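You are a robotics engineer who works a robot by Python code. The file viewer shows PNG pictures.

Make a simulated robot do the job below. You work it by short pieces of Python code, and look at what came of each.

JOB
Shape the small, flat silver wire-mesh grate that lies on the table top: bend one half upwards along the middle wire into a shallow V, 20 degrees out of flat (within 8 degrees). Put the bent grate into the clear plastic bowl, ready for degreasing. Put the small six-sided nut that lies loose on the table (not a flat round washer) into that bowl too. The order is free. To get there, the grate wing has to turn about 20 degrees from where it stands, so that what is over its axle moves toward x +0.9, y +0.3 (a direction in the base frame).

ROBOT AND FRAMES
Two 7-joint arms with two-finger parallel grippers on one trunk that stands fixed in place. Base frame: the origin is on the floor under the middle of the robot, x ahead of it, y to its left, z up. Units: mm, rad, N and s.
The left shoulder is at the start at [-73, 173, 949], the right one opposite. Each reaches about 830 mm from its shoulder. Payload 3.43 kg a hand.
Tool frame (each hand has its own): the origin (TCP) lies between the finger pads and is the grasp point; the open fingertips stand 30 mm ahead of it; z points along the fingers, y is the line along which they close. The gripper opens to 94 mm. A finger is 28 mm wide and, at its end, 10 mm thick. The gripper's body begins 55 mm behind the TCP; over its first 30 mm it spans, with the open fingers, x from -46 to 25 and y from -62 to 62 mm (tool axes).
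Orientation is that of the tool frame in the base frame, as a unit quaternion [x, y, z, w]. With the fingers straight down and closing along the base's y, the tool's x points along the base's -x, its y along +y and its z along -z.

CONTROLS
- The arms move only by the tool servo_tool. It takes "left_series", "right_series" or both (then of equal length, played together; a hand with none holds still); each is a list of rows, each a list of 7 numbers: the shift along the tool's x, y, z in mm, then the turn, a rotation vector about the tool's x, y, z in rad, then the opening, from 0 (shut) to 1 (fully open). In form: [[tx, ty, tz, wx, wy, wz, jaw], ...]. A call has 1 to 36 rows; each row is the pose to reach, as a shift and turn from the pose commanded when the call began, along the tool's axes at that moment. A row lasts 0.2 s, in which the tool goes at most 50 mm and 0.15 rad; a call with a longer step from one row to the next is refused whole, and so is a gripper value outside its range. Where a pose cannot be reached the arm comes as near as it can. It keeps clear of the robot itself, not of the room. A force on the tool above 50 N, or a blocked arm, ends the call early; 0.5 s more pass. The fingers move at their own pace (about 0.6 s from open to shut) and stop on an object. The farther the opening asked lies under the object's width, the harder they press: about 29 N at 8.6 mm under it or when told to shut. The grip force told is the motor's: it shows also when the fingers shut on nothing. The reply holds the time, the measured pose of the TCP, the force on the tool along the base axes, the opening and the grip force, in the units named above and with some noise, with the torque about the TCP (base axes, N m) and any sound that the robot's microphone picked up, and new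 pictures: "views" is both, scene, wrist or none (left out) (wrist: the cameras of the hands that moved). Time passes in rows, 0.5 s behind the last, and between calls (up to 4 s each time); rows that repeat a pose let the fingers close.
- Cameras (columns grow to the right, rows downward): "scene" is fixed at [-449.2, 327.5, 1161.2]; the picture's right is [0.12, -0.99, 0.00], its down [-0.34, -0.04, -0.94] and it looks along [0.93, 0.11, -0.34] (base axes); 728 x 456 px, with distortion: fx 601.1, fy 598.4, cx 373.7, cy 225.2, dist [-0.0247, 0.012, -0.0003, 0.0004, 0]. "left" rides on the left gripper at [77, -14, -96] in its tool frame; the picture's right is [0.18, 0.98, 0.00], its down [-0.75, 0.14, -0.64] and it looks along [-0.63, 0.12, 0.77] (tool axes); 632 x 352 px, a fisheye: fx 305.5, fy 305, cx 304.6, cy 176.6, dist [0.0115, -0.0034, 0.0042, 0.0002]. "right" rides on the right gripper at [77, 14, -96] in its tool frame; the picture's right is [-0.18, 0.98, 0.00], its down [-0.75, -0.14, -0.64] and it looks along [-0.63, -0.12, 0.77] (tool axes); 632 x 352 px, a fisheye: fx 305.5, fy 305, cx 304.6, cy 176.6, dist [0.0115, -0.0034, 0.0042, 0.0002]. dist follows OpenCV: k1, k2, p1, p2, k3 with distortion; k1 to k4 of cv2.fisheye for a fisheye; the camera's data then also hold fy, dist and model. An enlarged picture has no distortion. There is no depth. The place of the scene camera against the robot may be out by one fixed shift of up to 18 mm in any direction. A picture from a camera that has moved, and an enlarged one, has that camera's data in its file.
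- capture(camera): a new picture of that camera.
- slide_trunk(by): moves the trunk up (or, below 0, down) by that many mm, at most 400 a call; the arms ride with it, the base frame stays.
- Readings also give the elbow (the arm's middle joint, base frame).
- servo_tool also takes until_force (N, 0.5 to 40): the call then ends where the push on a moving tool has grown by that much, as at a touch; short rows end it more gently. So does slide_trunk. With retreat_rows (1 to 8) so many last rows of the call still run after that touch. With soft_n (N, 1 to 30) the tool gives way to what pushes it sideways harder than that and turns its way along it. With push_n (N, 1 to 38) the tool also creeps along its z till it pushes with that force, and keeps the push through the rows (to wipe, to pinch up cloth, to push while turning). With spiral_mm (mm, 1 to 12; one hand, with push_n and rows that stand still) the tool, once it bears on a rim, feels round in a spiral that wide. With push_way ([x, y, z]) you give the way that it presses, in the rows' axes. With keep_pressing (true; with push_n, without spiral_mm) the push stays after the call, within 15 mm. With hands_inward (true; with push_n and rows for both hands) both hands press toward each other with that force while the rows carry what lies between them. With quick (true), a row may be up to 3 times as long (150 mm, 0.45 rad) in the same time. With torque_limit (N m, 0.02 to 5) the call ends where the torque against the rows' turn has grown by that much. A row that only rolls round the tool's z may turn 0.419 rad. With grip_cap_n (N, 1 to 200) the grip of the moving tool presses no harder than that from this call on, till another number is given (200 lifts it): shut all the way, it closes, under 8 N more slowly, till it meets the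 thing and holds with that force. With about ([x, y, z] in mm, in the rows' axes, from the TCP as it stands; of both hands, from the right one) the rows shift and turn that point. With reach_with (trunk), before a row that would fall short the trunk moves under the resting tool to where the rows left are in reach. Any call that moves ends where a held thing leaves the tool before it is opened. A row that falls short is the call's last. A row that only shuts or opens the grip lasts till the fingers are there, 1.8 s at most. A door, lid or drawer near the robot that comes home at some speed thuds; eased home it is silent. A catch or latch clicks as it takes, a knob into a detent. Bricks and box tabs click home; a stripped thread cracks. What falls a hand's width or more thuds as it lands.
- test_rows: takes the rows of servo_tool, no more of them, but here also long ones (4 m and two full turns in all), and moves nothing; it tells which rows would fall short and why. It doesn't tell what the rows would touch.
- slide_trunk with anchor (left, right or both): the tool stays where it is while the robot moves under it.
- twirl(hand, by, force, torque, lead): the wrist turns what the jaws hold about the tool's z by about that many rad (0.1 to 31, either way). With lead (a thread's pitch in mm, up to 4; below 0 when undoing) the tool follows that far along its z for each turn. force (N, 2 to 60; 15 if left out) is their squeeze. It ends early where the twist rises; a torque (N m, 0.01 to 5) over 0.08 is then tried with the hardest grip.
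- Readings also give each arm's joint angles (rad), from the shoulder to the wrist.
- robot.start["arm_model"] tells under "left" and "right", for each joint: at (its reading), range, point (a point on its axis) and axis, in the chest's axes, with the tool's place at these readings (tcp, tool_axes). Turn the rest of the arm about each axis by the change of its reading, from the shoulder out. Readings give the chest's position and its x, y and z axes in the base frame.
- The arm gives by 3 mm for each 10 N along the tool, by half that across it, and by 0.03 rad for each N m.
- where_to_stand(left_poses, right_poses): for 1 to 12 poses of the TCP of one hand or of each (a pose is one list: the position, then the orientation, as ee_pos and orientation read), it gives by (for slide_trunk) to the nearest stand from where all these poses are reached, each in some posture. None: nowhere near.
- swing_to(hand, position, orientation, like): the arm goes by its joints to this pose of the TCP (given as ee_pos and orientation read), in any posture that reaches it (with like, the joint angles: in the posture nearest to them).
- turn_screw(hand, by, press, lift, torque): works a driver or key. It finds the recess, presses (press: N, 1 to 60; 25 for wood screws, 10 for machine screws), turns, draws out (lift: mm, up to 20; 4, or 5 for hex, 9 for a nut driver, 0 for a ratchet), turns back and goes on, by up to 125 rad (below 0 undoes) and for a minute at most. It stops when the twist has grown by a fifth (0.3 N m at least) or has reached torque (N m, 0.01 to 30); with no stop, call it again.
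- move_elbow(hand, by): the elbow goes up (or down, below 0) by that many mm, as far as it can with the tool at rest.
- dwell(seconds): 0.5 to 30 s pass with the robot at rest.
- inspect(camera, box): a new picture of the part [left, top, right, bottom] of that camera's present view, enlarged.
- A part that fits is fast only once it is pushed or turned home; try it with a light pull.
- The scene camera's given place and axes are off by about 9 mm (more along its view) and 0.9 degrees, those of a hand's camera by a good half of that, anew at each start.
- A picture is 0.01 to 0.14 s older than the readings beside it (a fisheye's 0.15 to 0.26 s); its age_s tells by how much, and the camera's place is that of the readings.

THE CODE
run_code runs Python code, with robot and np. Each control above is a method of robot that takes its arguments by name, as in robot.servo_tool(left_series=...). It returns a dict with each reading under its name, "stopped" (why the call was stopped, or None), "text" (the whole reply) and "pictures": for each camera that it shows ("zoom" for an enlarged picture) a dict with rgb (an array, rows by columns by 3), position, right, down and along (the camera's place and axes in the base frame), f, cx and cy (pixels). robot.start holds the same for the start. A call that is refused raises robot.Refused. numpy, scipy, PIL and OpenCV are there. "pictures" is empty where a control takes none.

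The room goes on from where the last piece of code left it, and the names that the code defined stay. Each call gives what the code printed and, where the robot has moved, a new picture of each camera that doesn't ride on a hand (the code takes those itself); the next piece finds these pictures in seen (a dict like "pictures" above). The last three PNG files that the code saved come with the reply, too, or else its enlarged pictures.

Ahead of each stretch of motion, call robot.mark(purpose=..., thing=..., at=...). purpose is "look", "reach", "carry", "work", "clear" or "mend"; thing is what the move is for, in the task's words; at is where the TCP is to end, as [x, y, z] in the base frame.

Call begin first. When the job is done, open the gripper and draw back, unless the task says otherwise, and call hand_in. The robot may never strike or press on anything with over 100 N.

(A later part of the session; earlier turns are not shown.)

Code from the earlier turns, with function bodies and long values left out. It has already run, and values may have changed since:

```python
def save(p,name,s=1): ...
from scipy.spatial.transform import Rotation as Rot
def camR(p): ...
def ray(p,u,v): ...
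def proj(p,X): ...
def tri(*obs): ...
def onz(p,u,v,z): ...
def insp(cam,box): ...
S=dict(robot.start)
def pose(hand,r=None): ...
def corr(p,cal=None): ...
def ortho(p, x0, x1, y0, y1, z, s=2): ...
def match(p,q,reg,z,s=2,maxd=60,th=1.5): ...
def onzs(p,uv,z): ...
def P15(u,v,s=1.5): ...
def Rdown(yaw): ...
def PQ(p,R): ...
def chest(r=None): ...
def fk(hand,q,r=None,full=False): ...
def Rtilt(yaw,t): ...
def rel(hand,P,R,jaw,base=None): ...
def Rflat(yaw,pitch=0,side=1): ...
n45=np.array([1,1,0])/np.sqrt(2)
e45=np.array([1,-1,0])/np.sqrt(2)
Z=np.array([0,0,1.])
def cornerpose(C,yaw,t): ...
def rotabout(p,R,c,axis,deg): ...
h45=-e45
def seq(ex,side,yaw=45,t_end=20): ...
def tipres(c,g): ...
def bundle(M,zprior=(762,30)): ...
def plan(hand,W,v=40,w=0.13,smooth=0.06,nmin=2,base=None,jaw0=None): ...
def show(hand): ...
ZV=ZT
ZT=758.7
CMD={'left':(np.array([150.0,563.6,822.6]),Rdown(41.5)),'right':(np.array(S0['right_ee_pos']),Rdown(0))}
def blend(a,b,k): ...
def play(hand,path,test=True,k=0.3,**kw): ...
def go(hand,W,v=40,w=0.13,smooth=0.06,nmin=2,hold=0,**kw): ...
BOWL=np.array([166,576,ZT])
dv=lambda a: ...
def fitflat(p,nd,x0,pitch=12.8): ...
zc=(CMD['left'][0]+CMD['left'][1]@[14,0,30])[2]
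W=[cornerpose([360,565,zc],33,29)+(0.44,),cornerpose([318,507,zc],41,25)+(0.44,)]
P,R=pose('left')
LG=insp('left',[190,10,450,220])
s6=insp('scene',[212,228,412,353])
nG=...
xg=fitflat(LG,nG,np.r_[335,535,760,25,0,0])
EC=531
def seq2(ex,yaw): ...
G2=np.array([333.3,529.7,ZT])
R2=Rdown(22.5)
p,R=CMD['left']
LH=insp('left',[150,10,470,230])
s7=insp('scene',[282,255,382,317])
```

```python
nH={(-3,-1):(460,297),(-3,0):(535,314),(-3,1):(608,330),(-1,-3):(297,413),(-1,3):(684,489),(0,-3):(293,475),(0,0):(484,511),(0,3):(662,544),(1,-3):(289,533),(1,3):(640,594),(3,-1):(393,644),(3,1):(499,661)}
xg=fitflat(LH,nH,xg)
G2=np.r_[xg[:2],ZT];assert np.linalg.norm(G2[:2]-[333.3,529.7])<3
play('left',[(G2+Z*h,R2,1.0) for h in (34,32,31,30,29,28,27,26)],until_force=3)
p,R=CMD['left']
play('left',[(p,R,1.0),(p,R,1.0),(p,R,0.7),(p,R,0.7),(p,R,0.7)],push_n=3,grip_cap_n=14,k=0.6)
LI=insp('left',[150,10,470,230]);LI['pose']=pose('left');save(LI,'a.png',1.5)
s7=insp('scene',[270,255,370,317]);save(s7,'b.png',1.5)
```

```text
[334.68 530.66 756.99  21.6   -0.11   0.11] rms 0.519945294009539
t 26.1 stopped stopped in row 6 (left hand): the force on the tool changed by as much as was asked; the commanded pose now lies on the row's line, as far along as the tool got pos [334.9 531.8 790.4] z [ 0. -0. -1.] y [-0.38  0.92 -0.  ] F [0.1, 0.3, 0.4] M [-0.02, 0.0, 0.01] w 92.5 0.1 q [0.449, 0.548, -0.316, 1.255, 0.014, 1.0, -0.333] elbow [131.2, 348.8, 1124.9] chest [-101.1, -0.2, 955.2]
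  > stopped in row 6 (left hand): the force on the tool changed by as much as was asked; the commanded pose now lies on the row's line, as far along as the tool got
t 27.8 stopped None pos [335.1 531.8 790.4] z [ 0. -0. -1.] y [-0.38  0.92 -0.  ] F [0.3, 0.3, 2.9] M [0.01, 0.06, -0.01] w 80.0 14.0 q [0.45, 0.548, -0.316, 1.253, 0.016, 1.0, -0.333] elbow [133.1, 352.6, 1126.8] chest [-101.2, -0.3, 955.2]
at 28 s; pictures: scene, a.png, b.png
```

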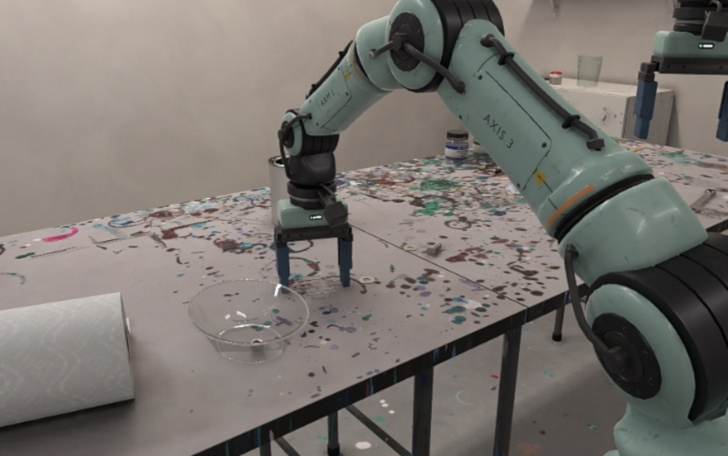

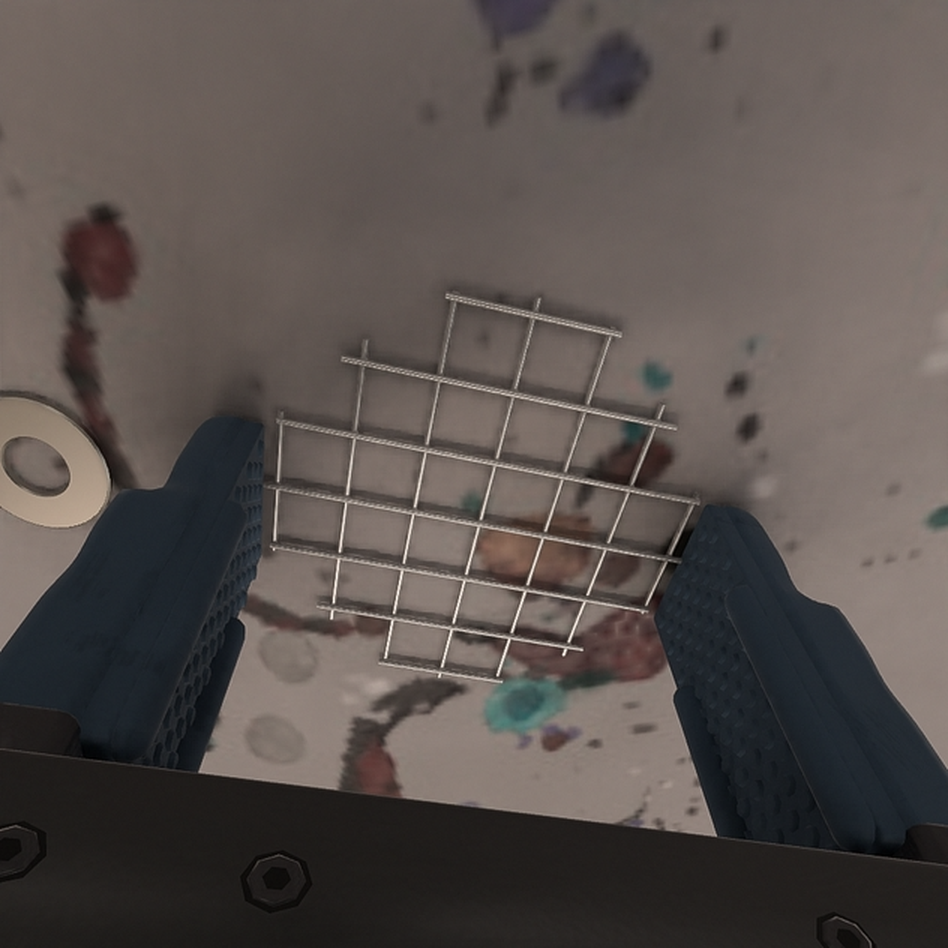

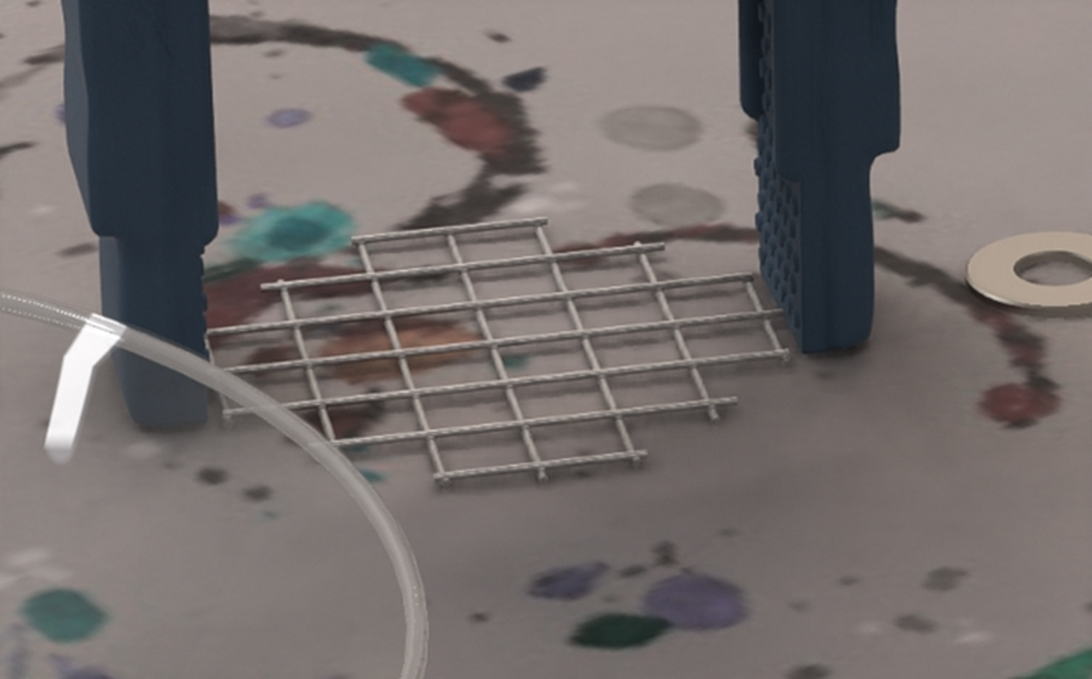

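```python
Eg=np.array([265,EC-265,ZT])+n45*8
robot.mark(purpose='carry',thing='wire-mesh grate to the table edge, wing overhanging',at=[float(x) for x in Eg+Z*31.5])
p,R=CMD['left']
go('left',[(p+Z*9,R,0.7),(np.array([305,465,799.]),Rdown(31),0.7),(Eg+n45*22+Z*39,Rdown(45.5),0.7)],v=24,w=0.1,smooth=0.03)
LJ=insp('left',[120,0,500,230]);LJ['pose']=pose('left');save(LJ,'a.png',1.5)
s8=insp('scene',[400,260,560,360]);save(s8,'b.png',1.5)
```

```text
t 30.9 stopped None pos [288.2 286.4 795.1] z [ 0. -0. -1.] y [-0.71  0.7  -0.  ] F [-0.6, -0.2, 0.1] M [0.02, 0.01, 0.02] w 80.0 13.8 q [-0.195, 0.227, -0.442, 2.061, -0.33, 0.642, 0.78] elbow [80.3, 271.7, 1215.3] chest [-101.1, -0.2, 955.2]
at 31 s; pictures: scene, a.png, b.png
```

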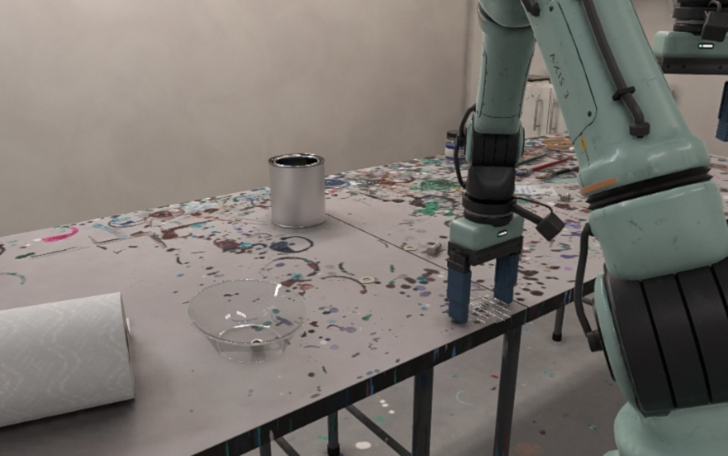

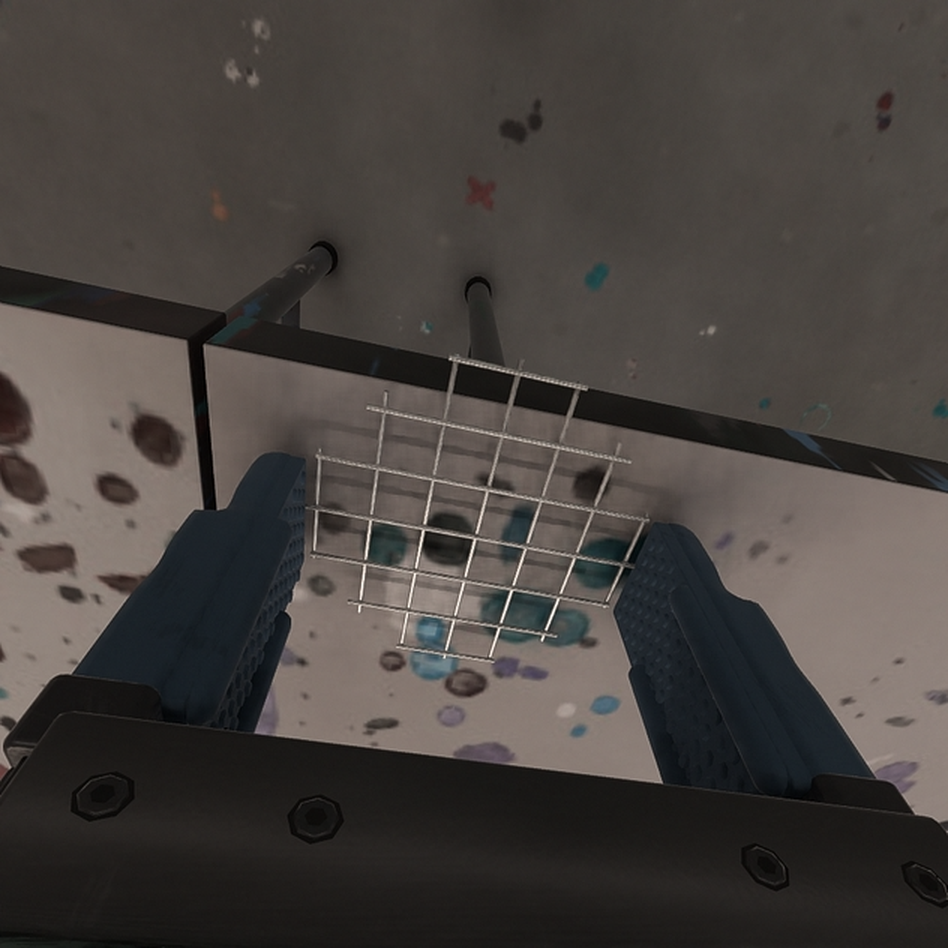

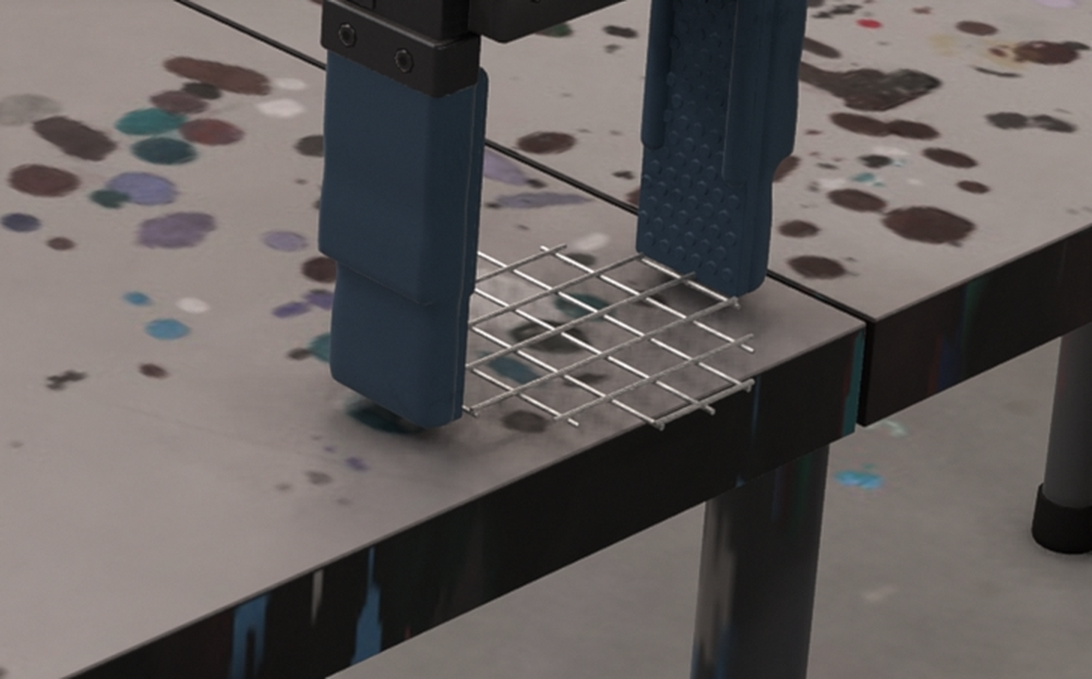

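```python
nJ={(-3,-1):(455,358),(-3,0):(517,372),(-3,1):(578,385),(-1,-3):(319,457),(-1,3):(644,519),(0,-3):(316,508),(0,0):(478,538),(0,3):(625,564),(1,-3):(313,555),(1,3):(608,605),(3,-1):(402,646),(3,1):(491,660)}
xj=fitflat(LJ,nJ,np.r_[288,286,765,45,0,0],12.7)
for zt in (xj[2]-5.5,xj[2]-7.5):
    E=np.array([onz(corr(LJ),*P15(*v),zt) for v in [(204,344),(400,382),(700,442),(947,491)]])
    d=E[-1]-E[0];print(zt,(xj[:3]-E)@n45,np.degrees(np.arctan2(d[1],d[0])),E[:,:2].sum(1))
RB=insp('right',[430,0,520,60]);save(RB,'a.png',1.5)
print('corner',tri((corr(LJ),*P15(204,344)),(corr(s8),*P15(862,325))),'node',tri((corr(LJ),*P15(455,358)),(corr(s8),*P15(748,385))))
```

```text
[288.47 285.67 764.68  44.98  -0.22   0.4 ] rms 0.5097752480683619
759.1807207283554 [29.54 30.06 30.55 31.1 ] 135.52244029688893 [532.36 531.62 530.93 530.16]
757.1807207283554 [28.93 29.46 29.96 30.51] 135.5224402968889 [533.22 532.48 531.77 530.99]
corner (array([314.56, 220.21, 753.81]), [0.1, 0.1]) node (array([270.48, 249.14, 761.91]), [1.0, 1.0])
at 31 s; pictures: a.png
```

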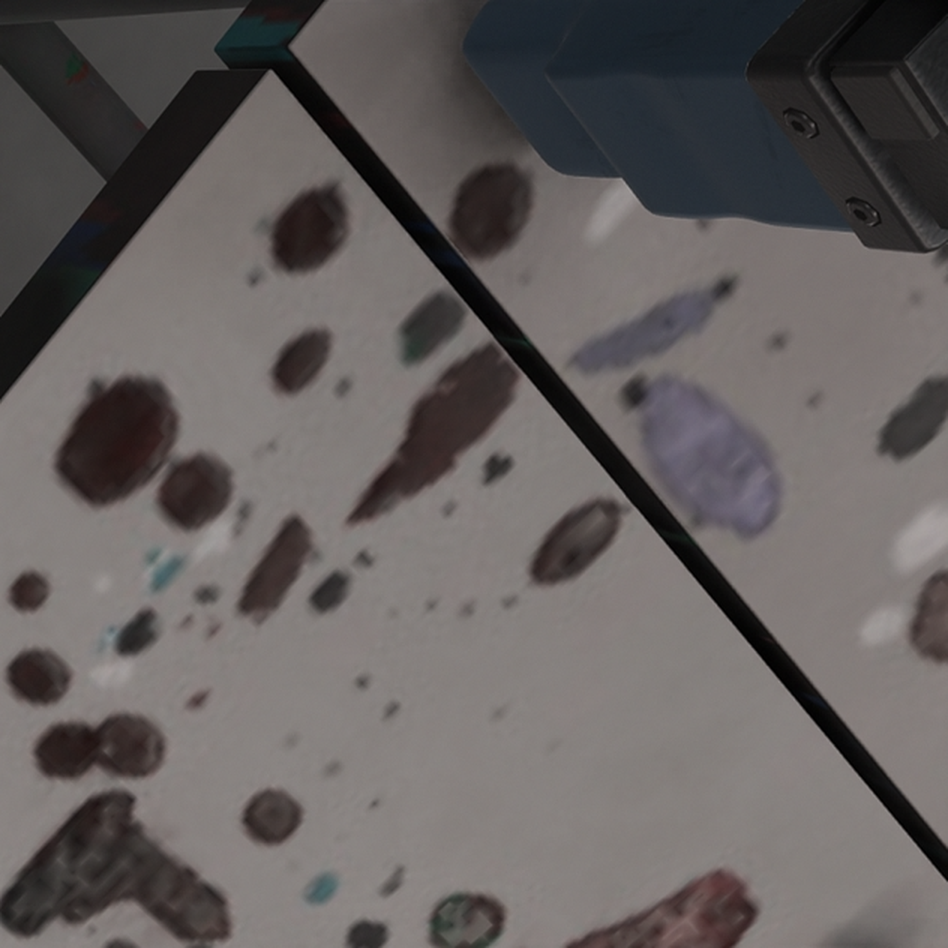

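```python
pm=pose('left')[0];Re=Rdown(46);T=pm-n45*22.3
path=[(np.r_[(pm-n45*s)[:2],z],Re,0.7) for s,z in ((8,795.5),(16,794.5),(21,793.3),(22.3,792),(22.3,791),(22.3,790),(22.3,789),(22.3,788),(22.3,787),(22.3,786),(22.3,785))]
play('left',path,until_force=2.5)
LK=insp('left',[120,0,500,230]);LK['pose']=pose('left');save(LK,'a.png',1.5)
s9=insp('scene',[440,280,560,355]);save(s9,'b.png',1.5)
```

```text
t 32.9 stopped stopped in row 6 (left hand): the force on the tool changed by as much as was asked; the commanded pose now lies on the row's line, as far along as the tool got pos [272.3 271.2 789. ] z [ 0.  0. -1.] y [-0.72  0.69 -0.  ] F [0.6, 0.5, 0.1] M [0.02, -0.01, 0.0] w 80.0 13.8 q [-0.246, 0.208, -0.454, 2.14, -0.391, 0.602, 0.883] elbow [75.7, 269.5, 1221.8] chest [-101.1, -0.2, 955.2]
  > stopped in row 6 (left hand): the force on the tool changed by as much as was asked; the commanded pose now lies on the row's line, as far along as the tool got
at 33 s; pictures: scene, a.png, b.png
```

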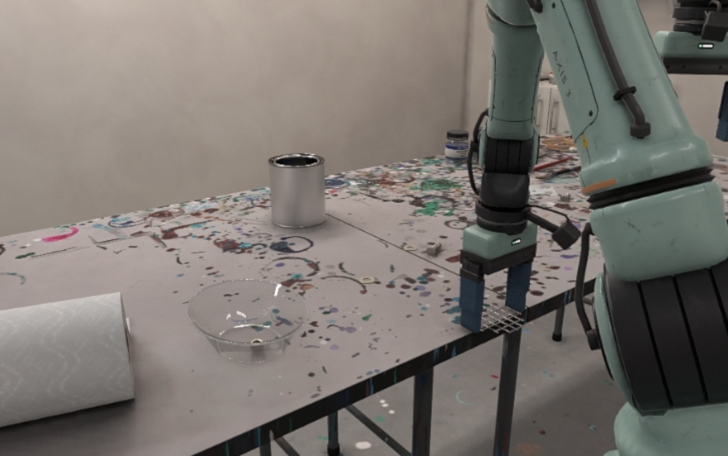

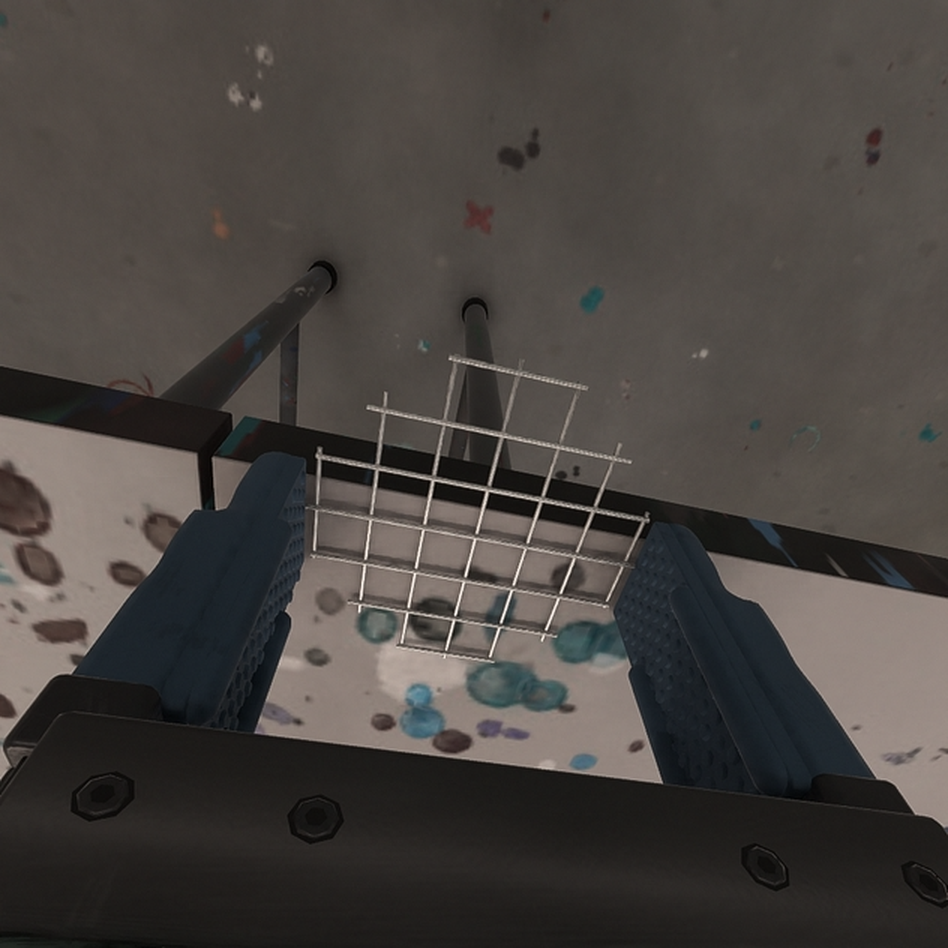

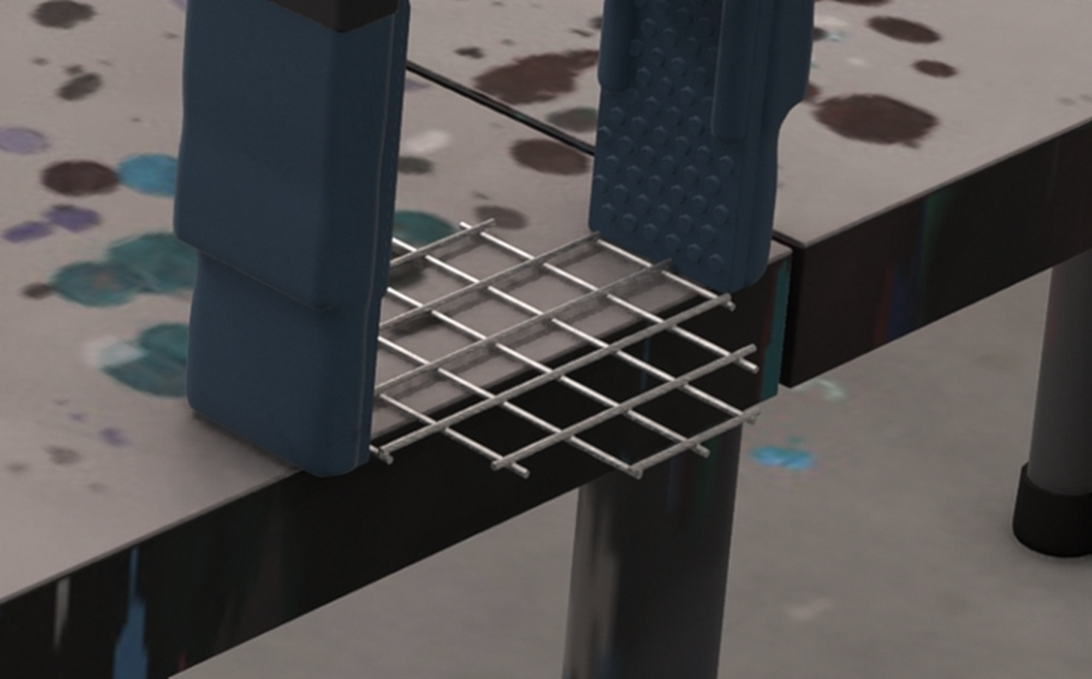

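```python
GC=np.array([272.6,270.5,758.7]);ZS=757.5
def boxpts(x,y,z,n=5): return np.stack(np.meshgrid(np.linspace(*x,n),np.linspace(*y,n),np.linspace(*z,n)),-1).reshape(-1,3)
def handpts(j):
    w=j*47
    return np.vstack([boxpts((-14,14),(w,w+10),(5,31.5)),boxpts((-14,14),(-w-10,-w),(5,31.5)),boxpts((-14,14),(w,w+16),(-55,7)),boxpts((-14,14),(-w-16,-w),(-55,7)),boxpts((-46,28),(-62,62),(-115,-55),9),boxpts((55,105),(-40,12),(-135,-80)),boxpts((-45,45),(-45,45),(-250,-115))])
def clear_table(X):
    a=np.maximum(0,(EC-X[:,0]-X[:,1])/np.sqrt(2));b=np.maximum(0,X[:,2]-ZS);return np.hypot(a,b).min()
def clear_grate(X):
    return np.hypot(np.maximum(0,np.linalg.norm((X-GC)[:,:2],axis=1)-41),X[:,2]-GC[2]).min()
YAW=58;Rf=Rflat(YAW,0,1)
tipc=GC-n45*13.5-e45*3   # fingertip centre (tool z=31)
pf=tipc-Rf[:,2]*31;pre=pf-Rf[:,2]*38
p,R=CMD['left']
W=[(p+Z*28,R,0.98),(pf-Rf[:,2]*30+Z*68,blend((p,R),(p,Rf),0.5)[1],0.5),(pre-Rf[:,2]*12+Z*18,blend((p,R),(p,Rf),0.9)[1],0.34),(pre,Rf,0.32)]
swing=plan('left',W,v=14,w=0.13,smooth=0.04,base=CMD['left'],jaw0=0.98)
print(len(swing),[(round(clear_table(a+handpts(j)@b.T)),round(clear_grate(a+handpts(j)@b.T))) for a,b,j in swing])
print('grip clearance',clear_table(pf+handpts(0.3)@Rf.T))
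p2,Rr=rotabout(pf,Rf,GC,h45,35)
print(robot.test_rows(left_series=[rel('left',*x,base=CMD['left']) for x in swing+[(pf,Rf,0.3),(p2,Rr,0)]])['text'])
```

```text
20 [(4, 6), (13, 13), (23, 22), (25, 24), (24, 22), (24, 21), (27, 22), (32, 23), (38, 25), (45, 29), (50, 31), (50, 28), (49, 24), (49, 22), (49, 20), (49, 20), (49, 20), (45, 18), (41, 17), (38, 18)]
grip clearance 1.3075081544360734
every row is in reach
at 33 s; pictures: scene
```

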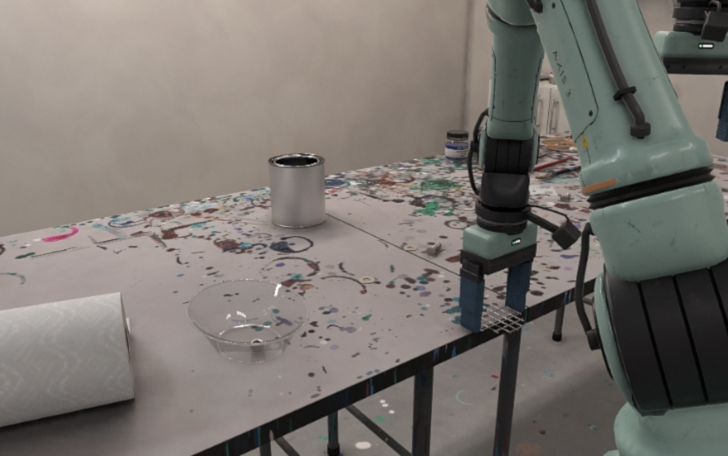

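```python
robot.mark(purpose='clear',thing='wire-mesh grate',at=[float(x) for x in p+Z*28])
play('left',[(p,R,1.0),(p,R,1.0)])
assert S['left_grip_width']>89
robot.mark(purpose='reach',thing='grate wing (flat grip)',at=[float(x) for x in pf])
W=[(p+Z*32,R,1.0),(pf-Rf[:,2]*30+Z*70,blend((p,R),(p,Rf),0.5)[1],0.5),(pre-Rf[:,2]*12+Z*18,blend((p,R),(p,Rf),0.9)[1],0.34),(pre,Rf,0.32)]
go('left',W,v=14,w=0.12,smooth=0.04)
LL=insp('left',[190,10,450,220]);LL['pose']=pose('left');save(LL,'a.png',1.5)
s10=insp('scene',[440,270,600,370]);save(s10,'b.png',1.5)
RB=insp('right',[380,0,520,20]);save(RB,'c.png',1.5)
```

```text
t 33.7 stopped None pos [271.4 270.9 790.1] z [ 0.  0. -1.] y [-0.72  0.69 -0.  ] F [0.0, -0.2, -0.5] M [0.0, -0.02, 0.0] w 94.1 0.1 q [-0.248, 0.204, -0.456, 2.143, -0.393, 0.6, 0.885] elbow [72.8, 272.6, 1221.7] chest [-101.1, -0.2, 955.2]
t 38.4 stopped None pos [225.8 203.3 759.4] z [0.53 0.85 0.  ] y [0. 0. 1.] F [-0.6, -0.5, -0.6] M [0.04, 0.0, 0.0] w 30.2 0.1 q [-0.845, 1.258, -0.415, 2.358, -1.482, 1.522, 1.929] elbow [170.8, -14.3, 1052.0] chest [-101.1, -0.2, 955.2]
at 38 s; pictures: scene, a.png, b.png, c.png
```

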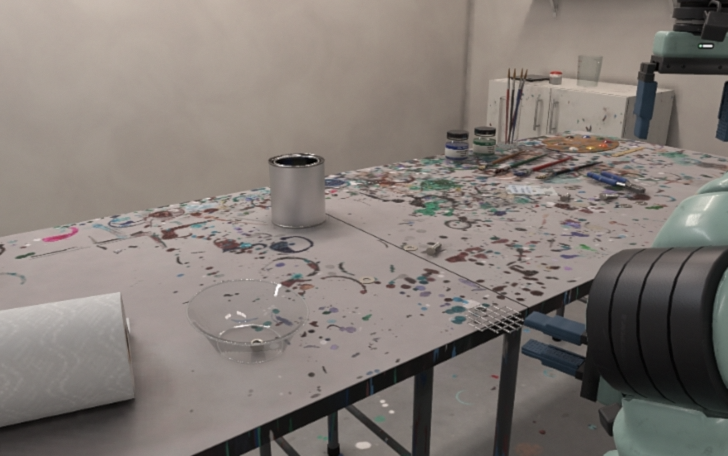

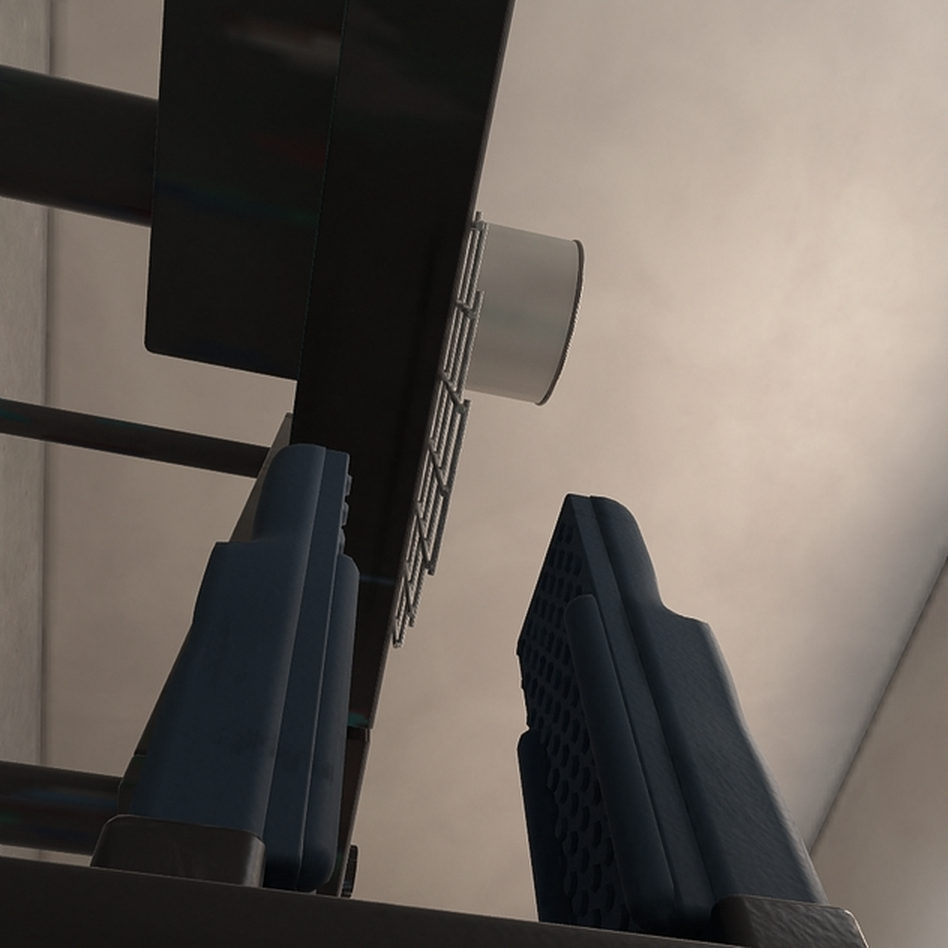

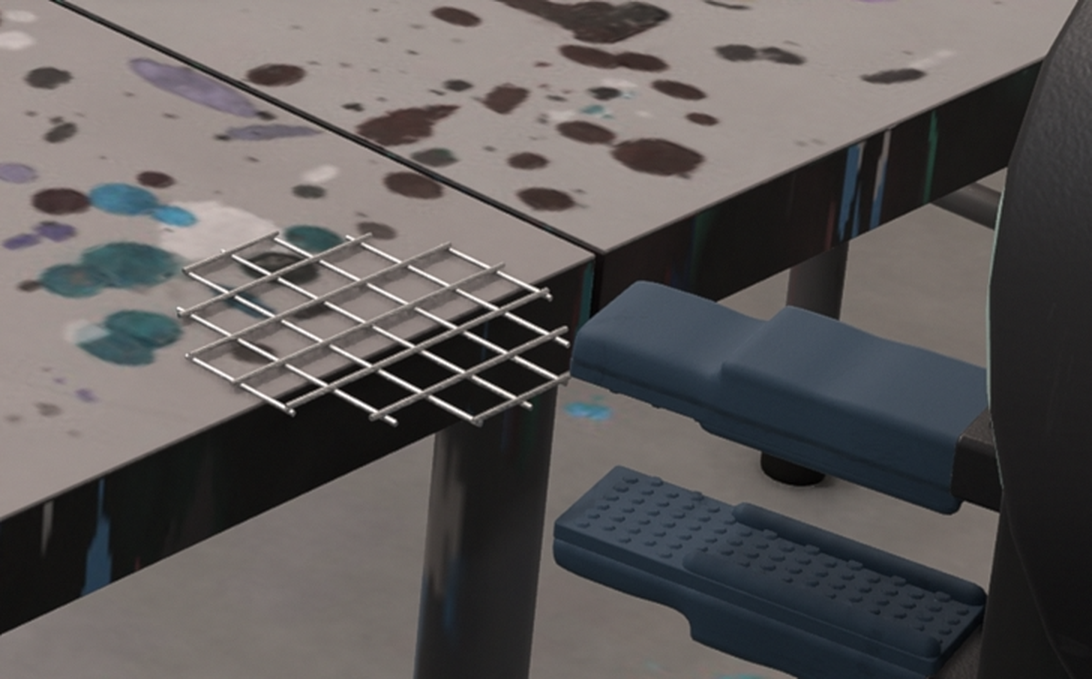

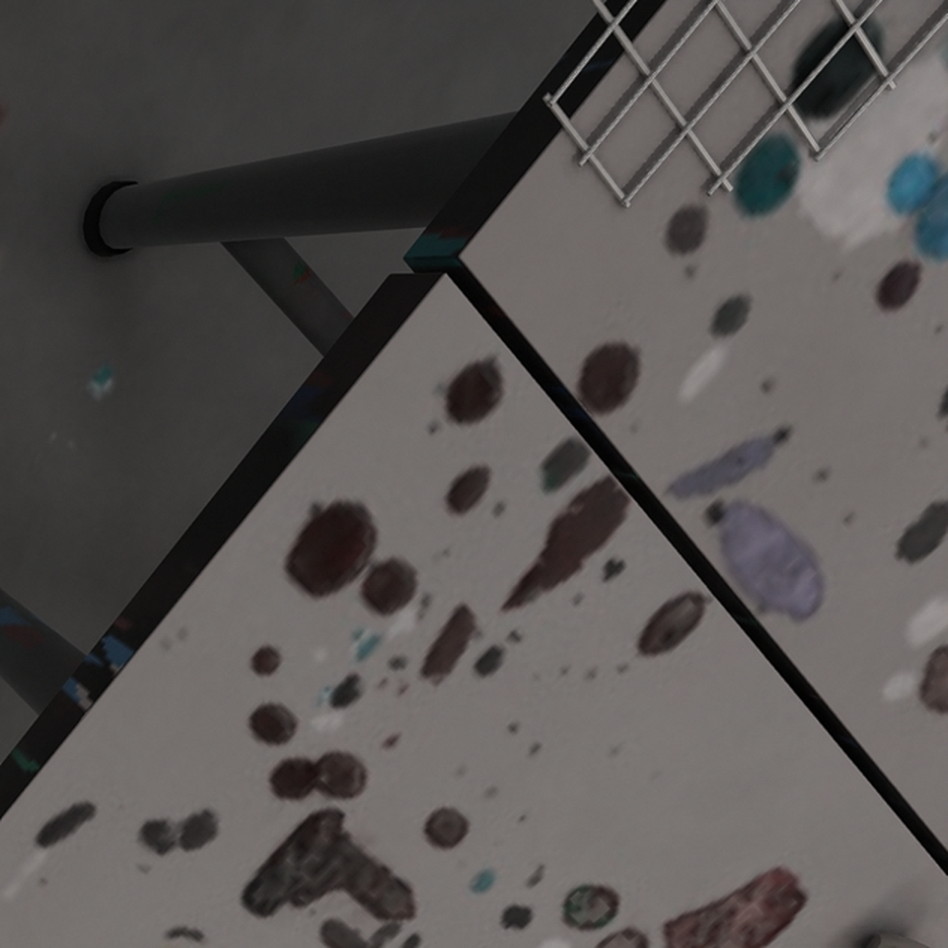

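```python
P,R=pose('left')
def shifted(p,pairs):
    q=corr(p);dl=[]
    for X,uv in pairs:
        o,d=ray(q,*P15(*uv));v=X-o;dl.append(v-d*(v@d))
    print('shift',np.array(dl));q['position']=q['position']+np.mean(dl,0);return q
q=shifted(s10,[(P+R@[13.55,-15.6,29.5],(555,522)),(P+R@[-13.55,-15.6,29.5],(621,466))])
for nm,a,b in (('-3,0',(446,490),(517,400)),('-1,3',(485,229),(287,407)),('-1,-3',(398,643),(543,292)),('-3,1',(466,409),(474,419))):
    X,e=tri((corr(LL),*P15(*a)),(q,*P15(*b)));print(nm,X,e,(X-GC)@n45,(X-GC)@h45)
X,e=tri((corr(LL),*P15(374,726)),(q,*P15(592,254)));print('corner',X,e,(X-GC)@n45)
for sy,uv in((-1,(349,453)),(1,(567,494))):
    print(proj(corr(LL),P+R@[13.55,sy*15.6,29.5])*1.5,uv)
for uv in [(0,520),(300,385),(592,254),(370,324)]: 
    X=onz(q,*P15(*uv),757.5);print(X,(X-GC)@n45)
```

```text
shift [[1.67 0.02 2.8 ]
 [1.74 0.63 2.84]]
-3,0 [247.18 243.01 759.61] [0.6, 0.6] -37.41704031163329 -1.464058633120351
-1,3 [237.24 287.46 760.33] [0.5, 0.5] -13.013744696053402 36.996262641675635
-1,-3 [292.45 233.73 759.54] [0.8, 0.8] -11.966518971922325 -40.031961950058914
-3,1 [237.76 252.02 760.12] [0.5, 0.5] -37.70573674771847 11.564374794743584
corner [312.84 221.64 758.45] [0.8, 0.8] -6.099532160845384
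[[357.16 457.07]] (349, 453)
[[570.71 495.11]] (567, 494)
[194.23 341.25 757.5 ] -5.3898586895711444
[252.14 283.84 757.5 ] -5.031682117875277
[315.84 220.54 757.5 ] -4.7511680300488095
[279.02 268.62 757.5 ] 3.216154921817499
at 38 s; pictures: none, as the robot has not moved
```

```python
GC=GC+n45*0.3-h45*1.5;GC[2]=759.9
tipc=GC-n45*12.5-h45*(-2.5);pf=tipc-Rf[:,2]*31;print(pf)
CMD['left']=blend(CMD['left'],pose('left'),0.5)
go('left',[(pf,Rf,0.2)],v=7,until_force=4)
P,R=pose('left');print((P+R@[0,0,31]-GC)@np.c_[n45,h45,Z])
LM=insp('left',[190,10,450,220]);LM['pose']=pose('left');save(LM,'a.png',1.5)
s11=insp('scene',[450,285,570,360]);save(s11,'b.png',1.5)
```

```text
[246.84 236.29 759.9 ]
t 40.9 stopped None pos [245.9 237.1 760.7] z [ 0.53  0.85 -0.  ] y [ 0. -0.  1.] F [0.4, -0.1, -0.1] M [0.02, -0.01, 0.04] w 17.9 0.0 q [-0.782, 1.236, -0.508, 2.36, -1.604, 1.487, 1.934] elbow [183.5, 0.6, 1050.6] chest [-101.1, -0.2, 955.2]
[-12.59   3.73   0.8 ]
at 41 s; pictures: scene, a.png, b.png
```

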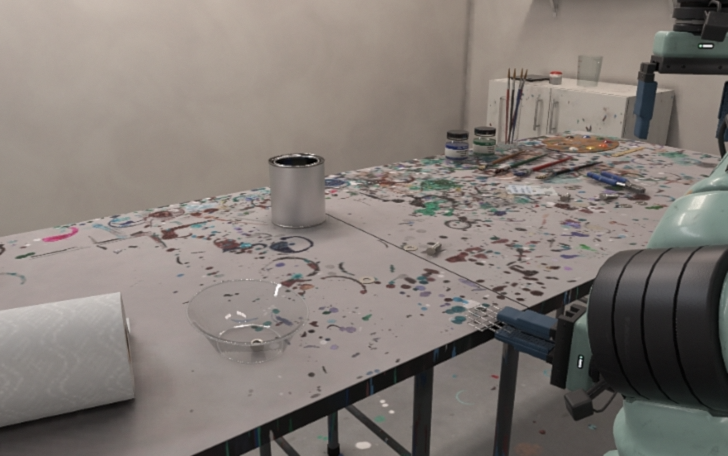

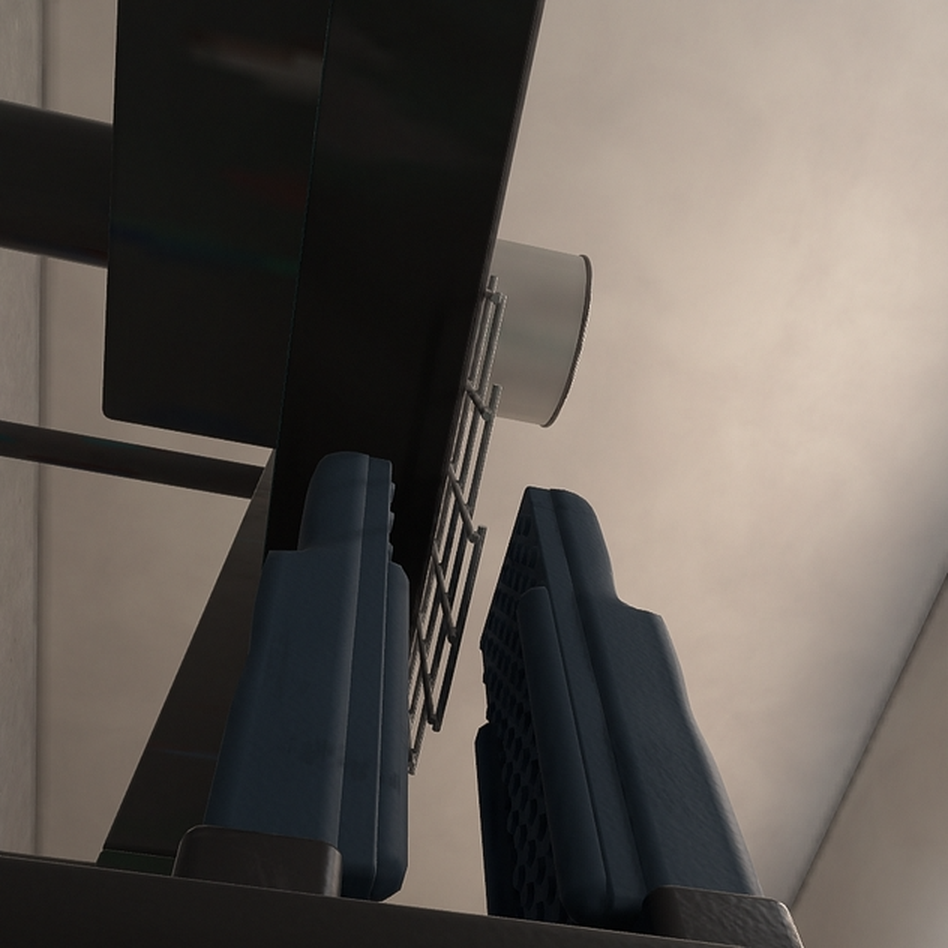

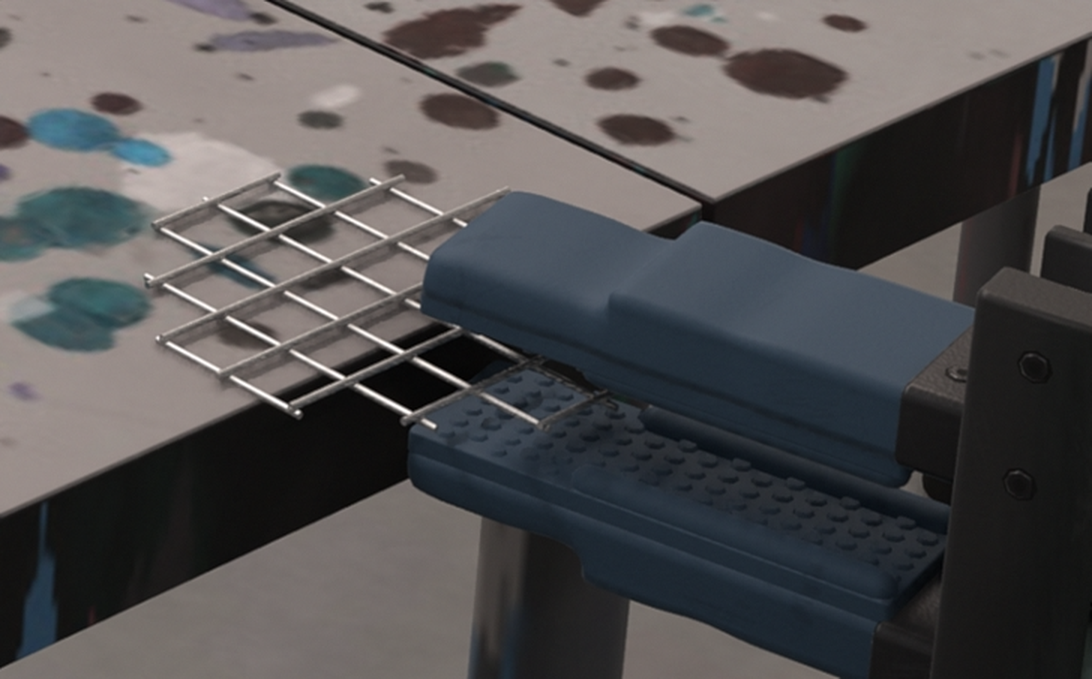

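```python
p,R=CMD['left']
play('left',[(p,R,0.1),(p,R,0),(p,R,0)],grip_cap_n=200)
LN=insp('left',[230,40,410,220]);LN['pose']=pose('left');save(LN,'c.png',1.5)
assert abs(S['left_force'][2])<8
GRIP=CMD['left'];GRIPm=pose('left')
robot.mark(purpose='work',thing='grate wing (bend it up along the middle wire)',at=[float(x) for x in rotabout(*GRIP,GC,h45,22)[0]])
play('left',[rotabout(*GRIP,GC,h45,a)+(0,) for a in (1,3,5.5,8,10.5,13,15.5,17.5,19,20,20,20)],until_force=30)
LO=insp('left',[230,40,410,220]);LO['pose']=pose('left');save(LO,'a.png',1.5)
s12=insp('scene',[450,285,570,360]);save(s12,'b.png',1.5)
```

```text
t 41.9 stopped None pos [245.8 237.1 761.1] z [0.53 0.85 0.  ] y [-0. -0.  1.] F [-0.2, -1.3, 1.2] M [0.04, -0.02, 0.0] w 1.8 29.2 q [-0.784, 1.237, -0.508, 2.36, -1.602, 1.489, 1.934] elbow [183.5, 0.6, 1050.6] chest [-101.1, -0.2, 955.2]
t 44.5 stopped None pos [248.7 237.6 778.2] z [ 0.49  0.82 -0.31] y [0.22 0.22 0.95] F [-1.0, -0.3, 10.3] M [0.63, -0.48, 0.02] w 2.1 29.0 q [-0.798, 0.894, -0.503, 2.491, -1.728, 1.286, 1.677] elbow [164.7, 65.1, 1141.4] chest [-101.5, -0.4, 955.2]
at 44 s; pictures: scene, c.png, a.png, b.png
```

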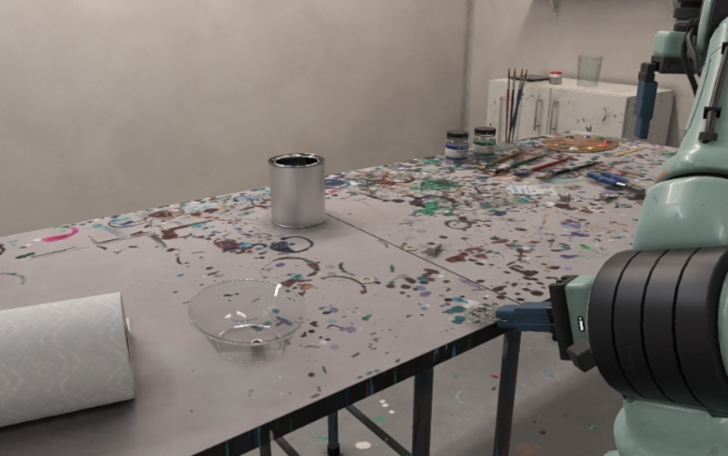

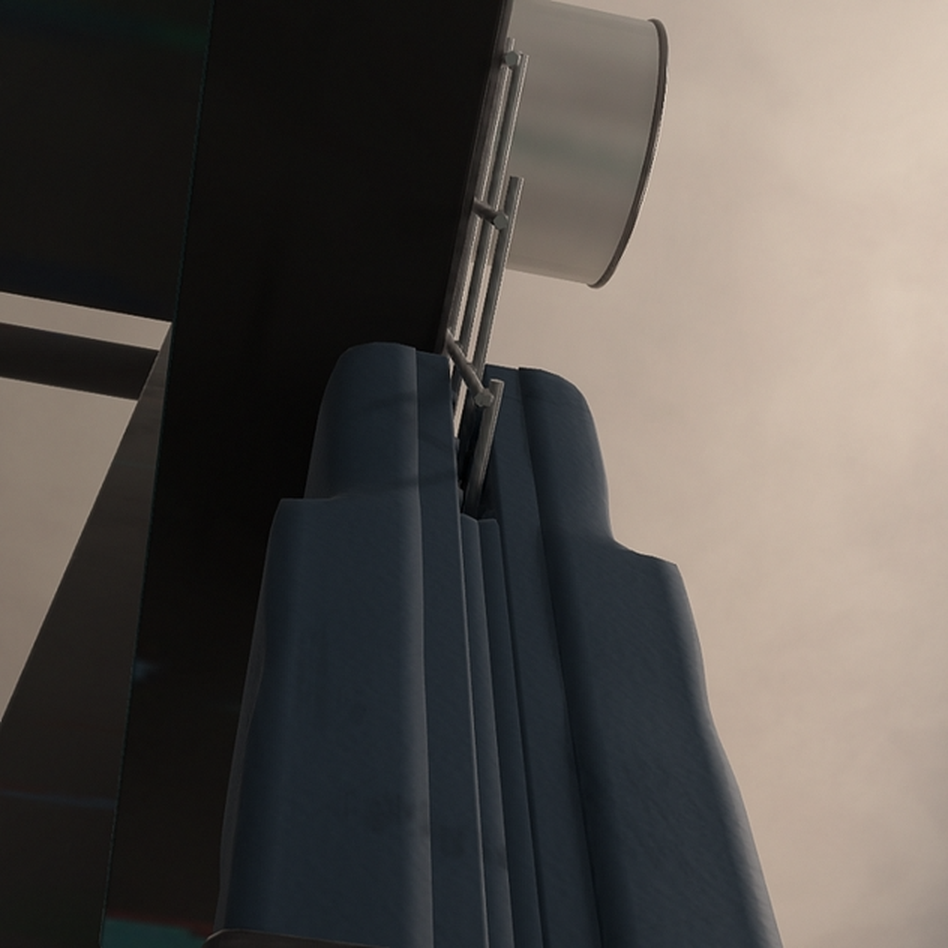

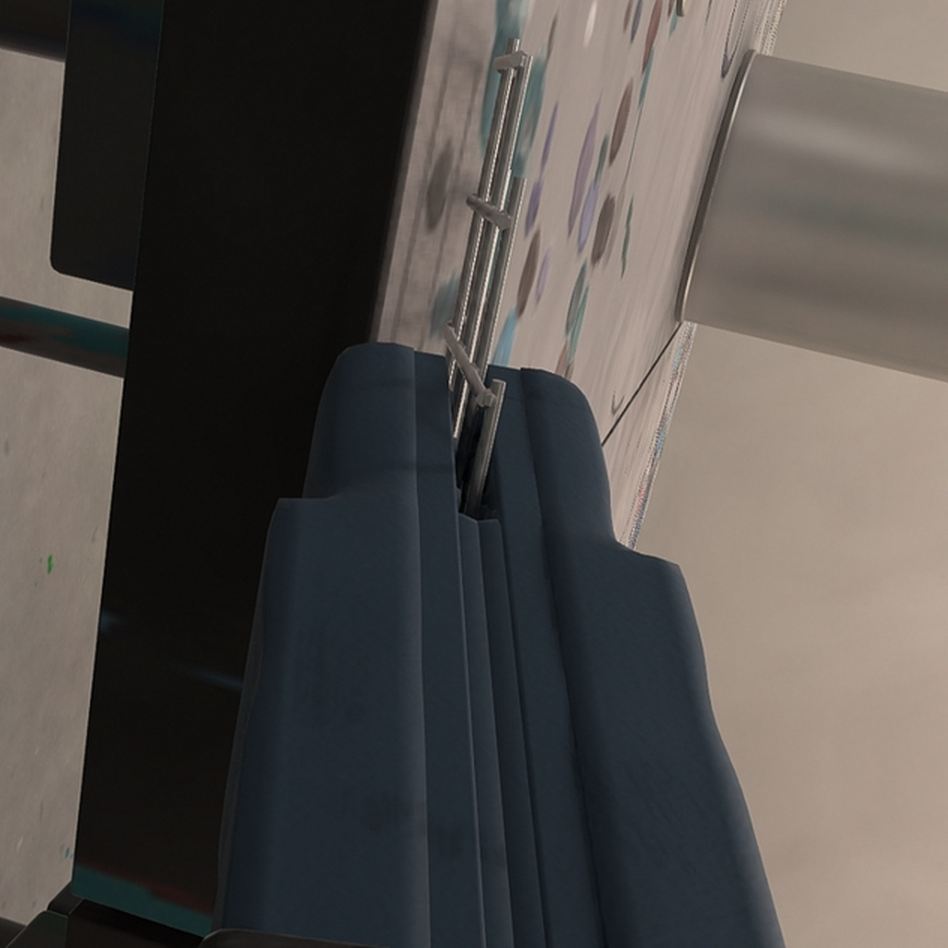

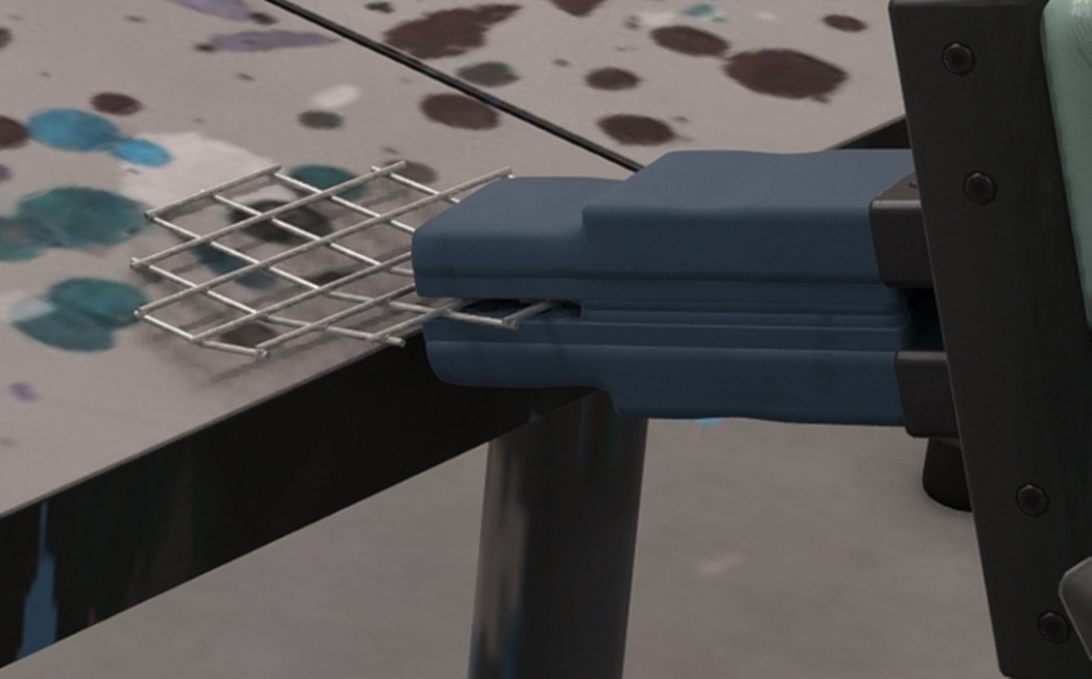

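```python
s13=insp('scene',[458,296,526,338]);save(s13,'a.png',2)
RB=insp('right',[380,0,500,20]);save(RB,'b.png',1.5)
P,R=pose('left');HT=GRIPm[1].T@(np.r_[GC[:2],761.0]-GRIPm[0]);print('hinge',P+R@HT,'rot',np.degrees(Rot.from_matrix(R@GRIPm[1].T).as_rotvec())@np.c_[n45,h45,Z])
```

```text
hinge [274.95 268.78 764.55] rot [ 0.02 18.44  0.43]
at 44 s; pictures: a.png, b.png
```

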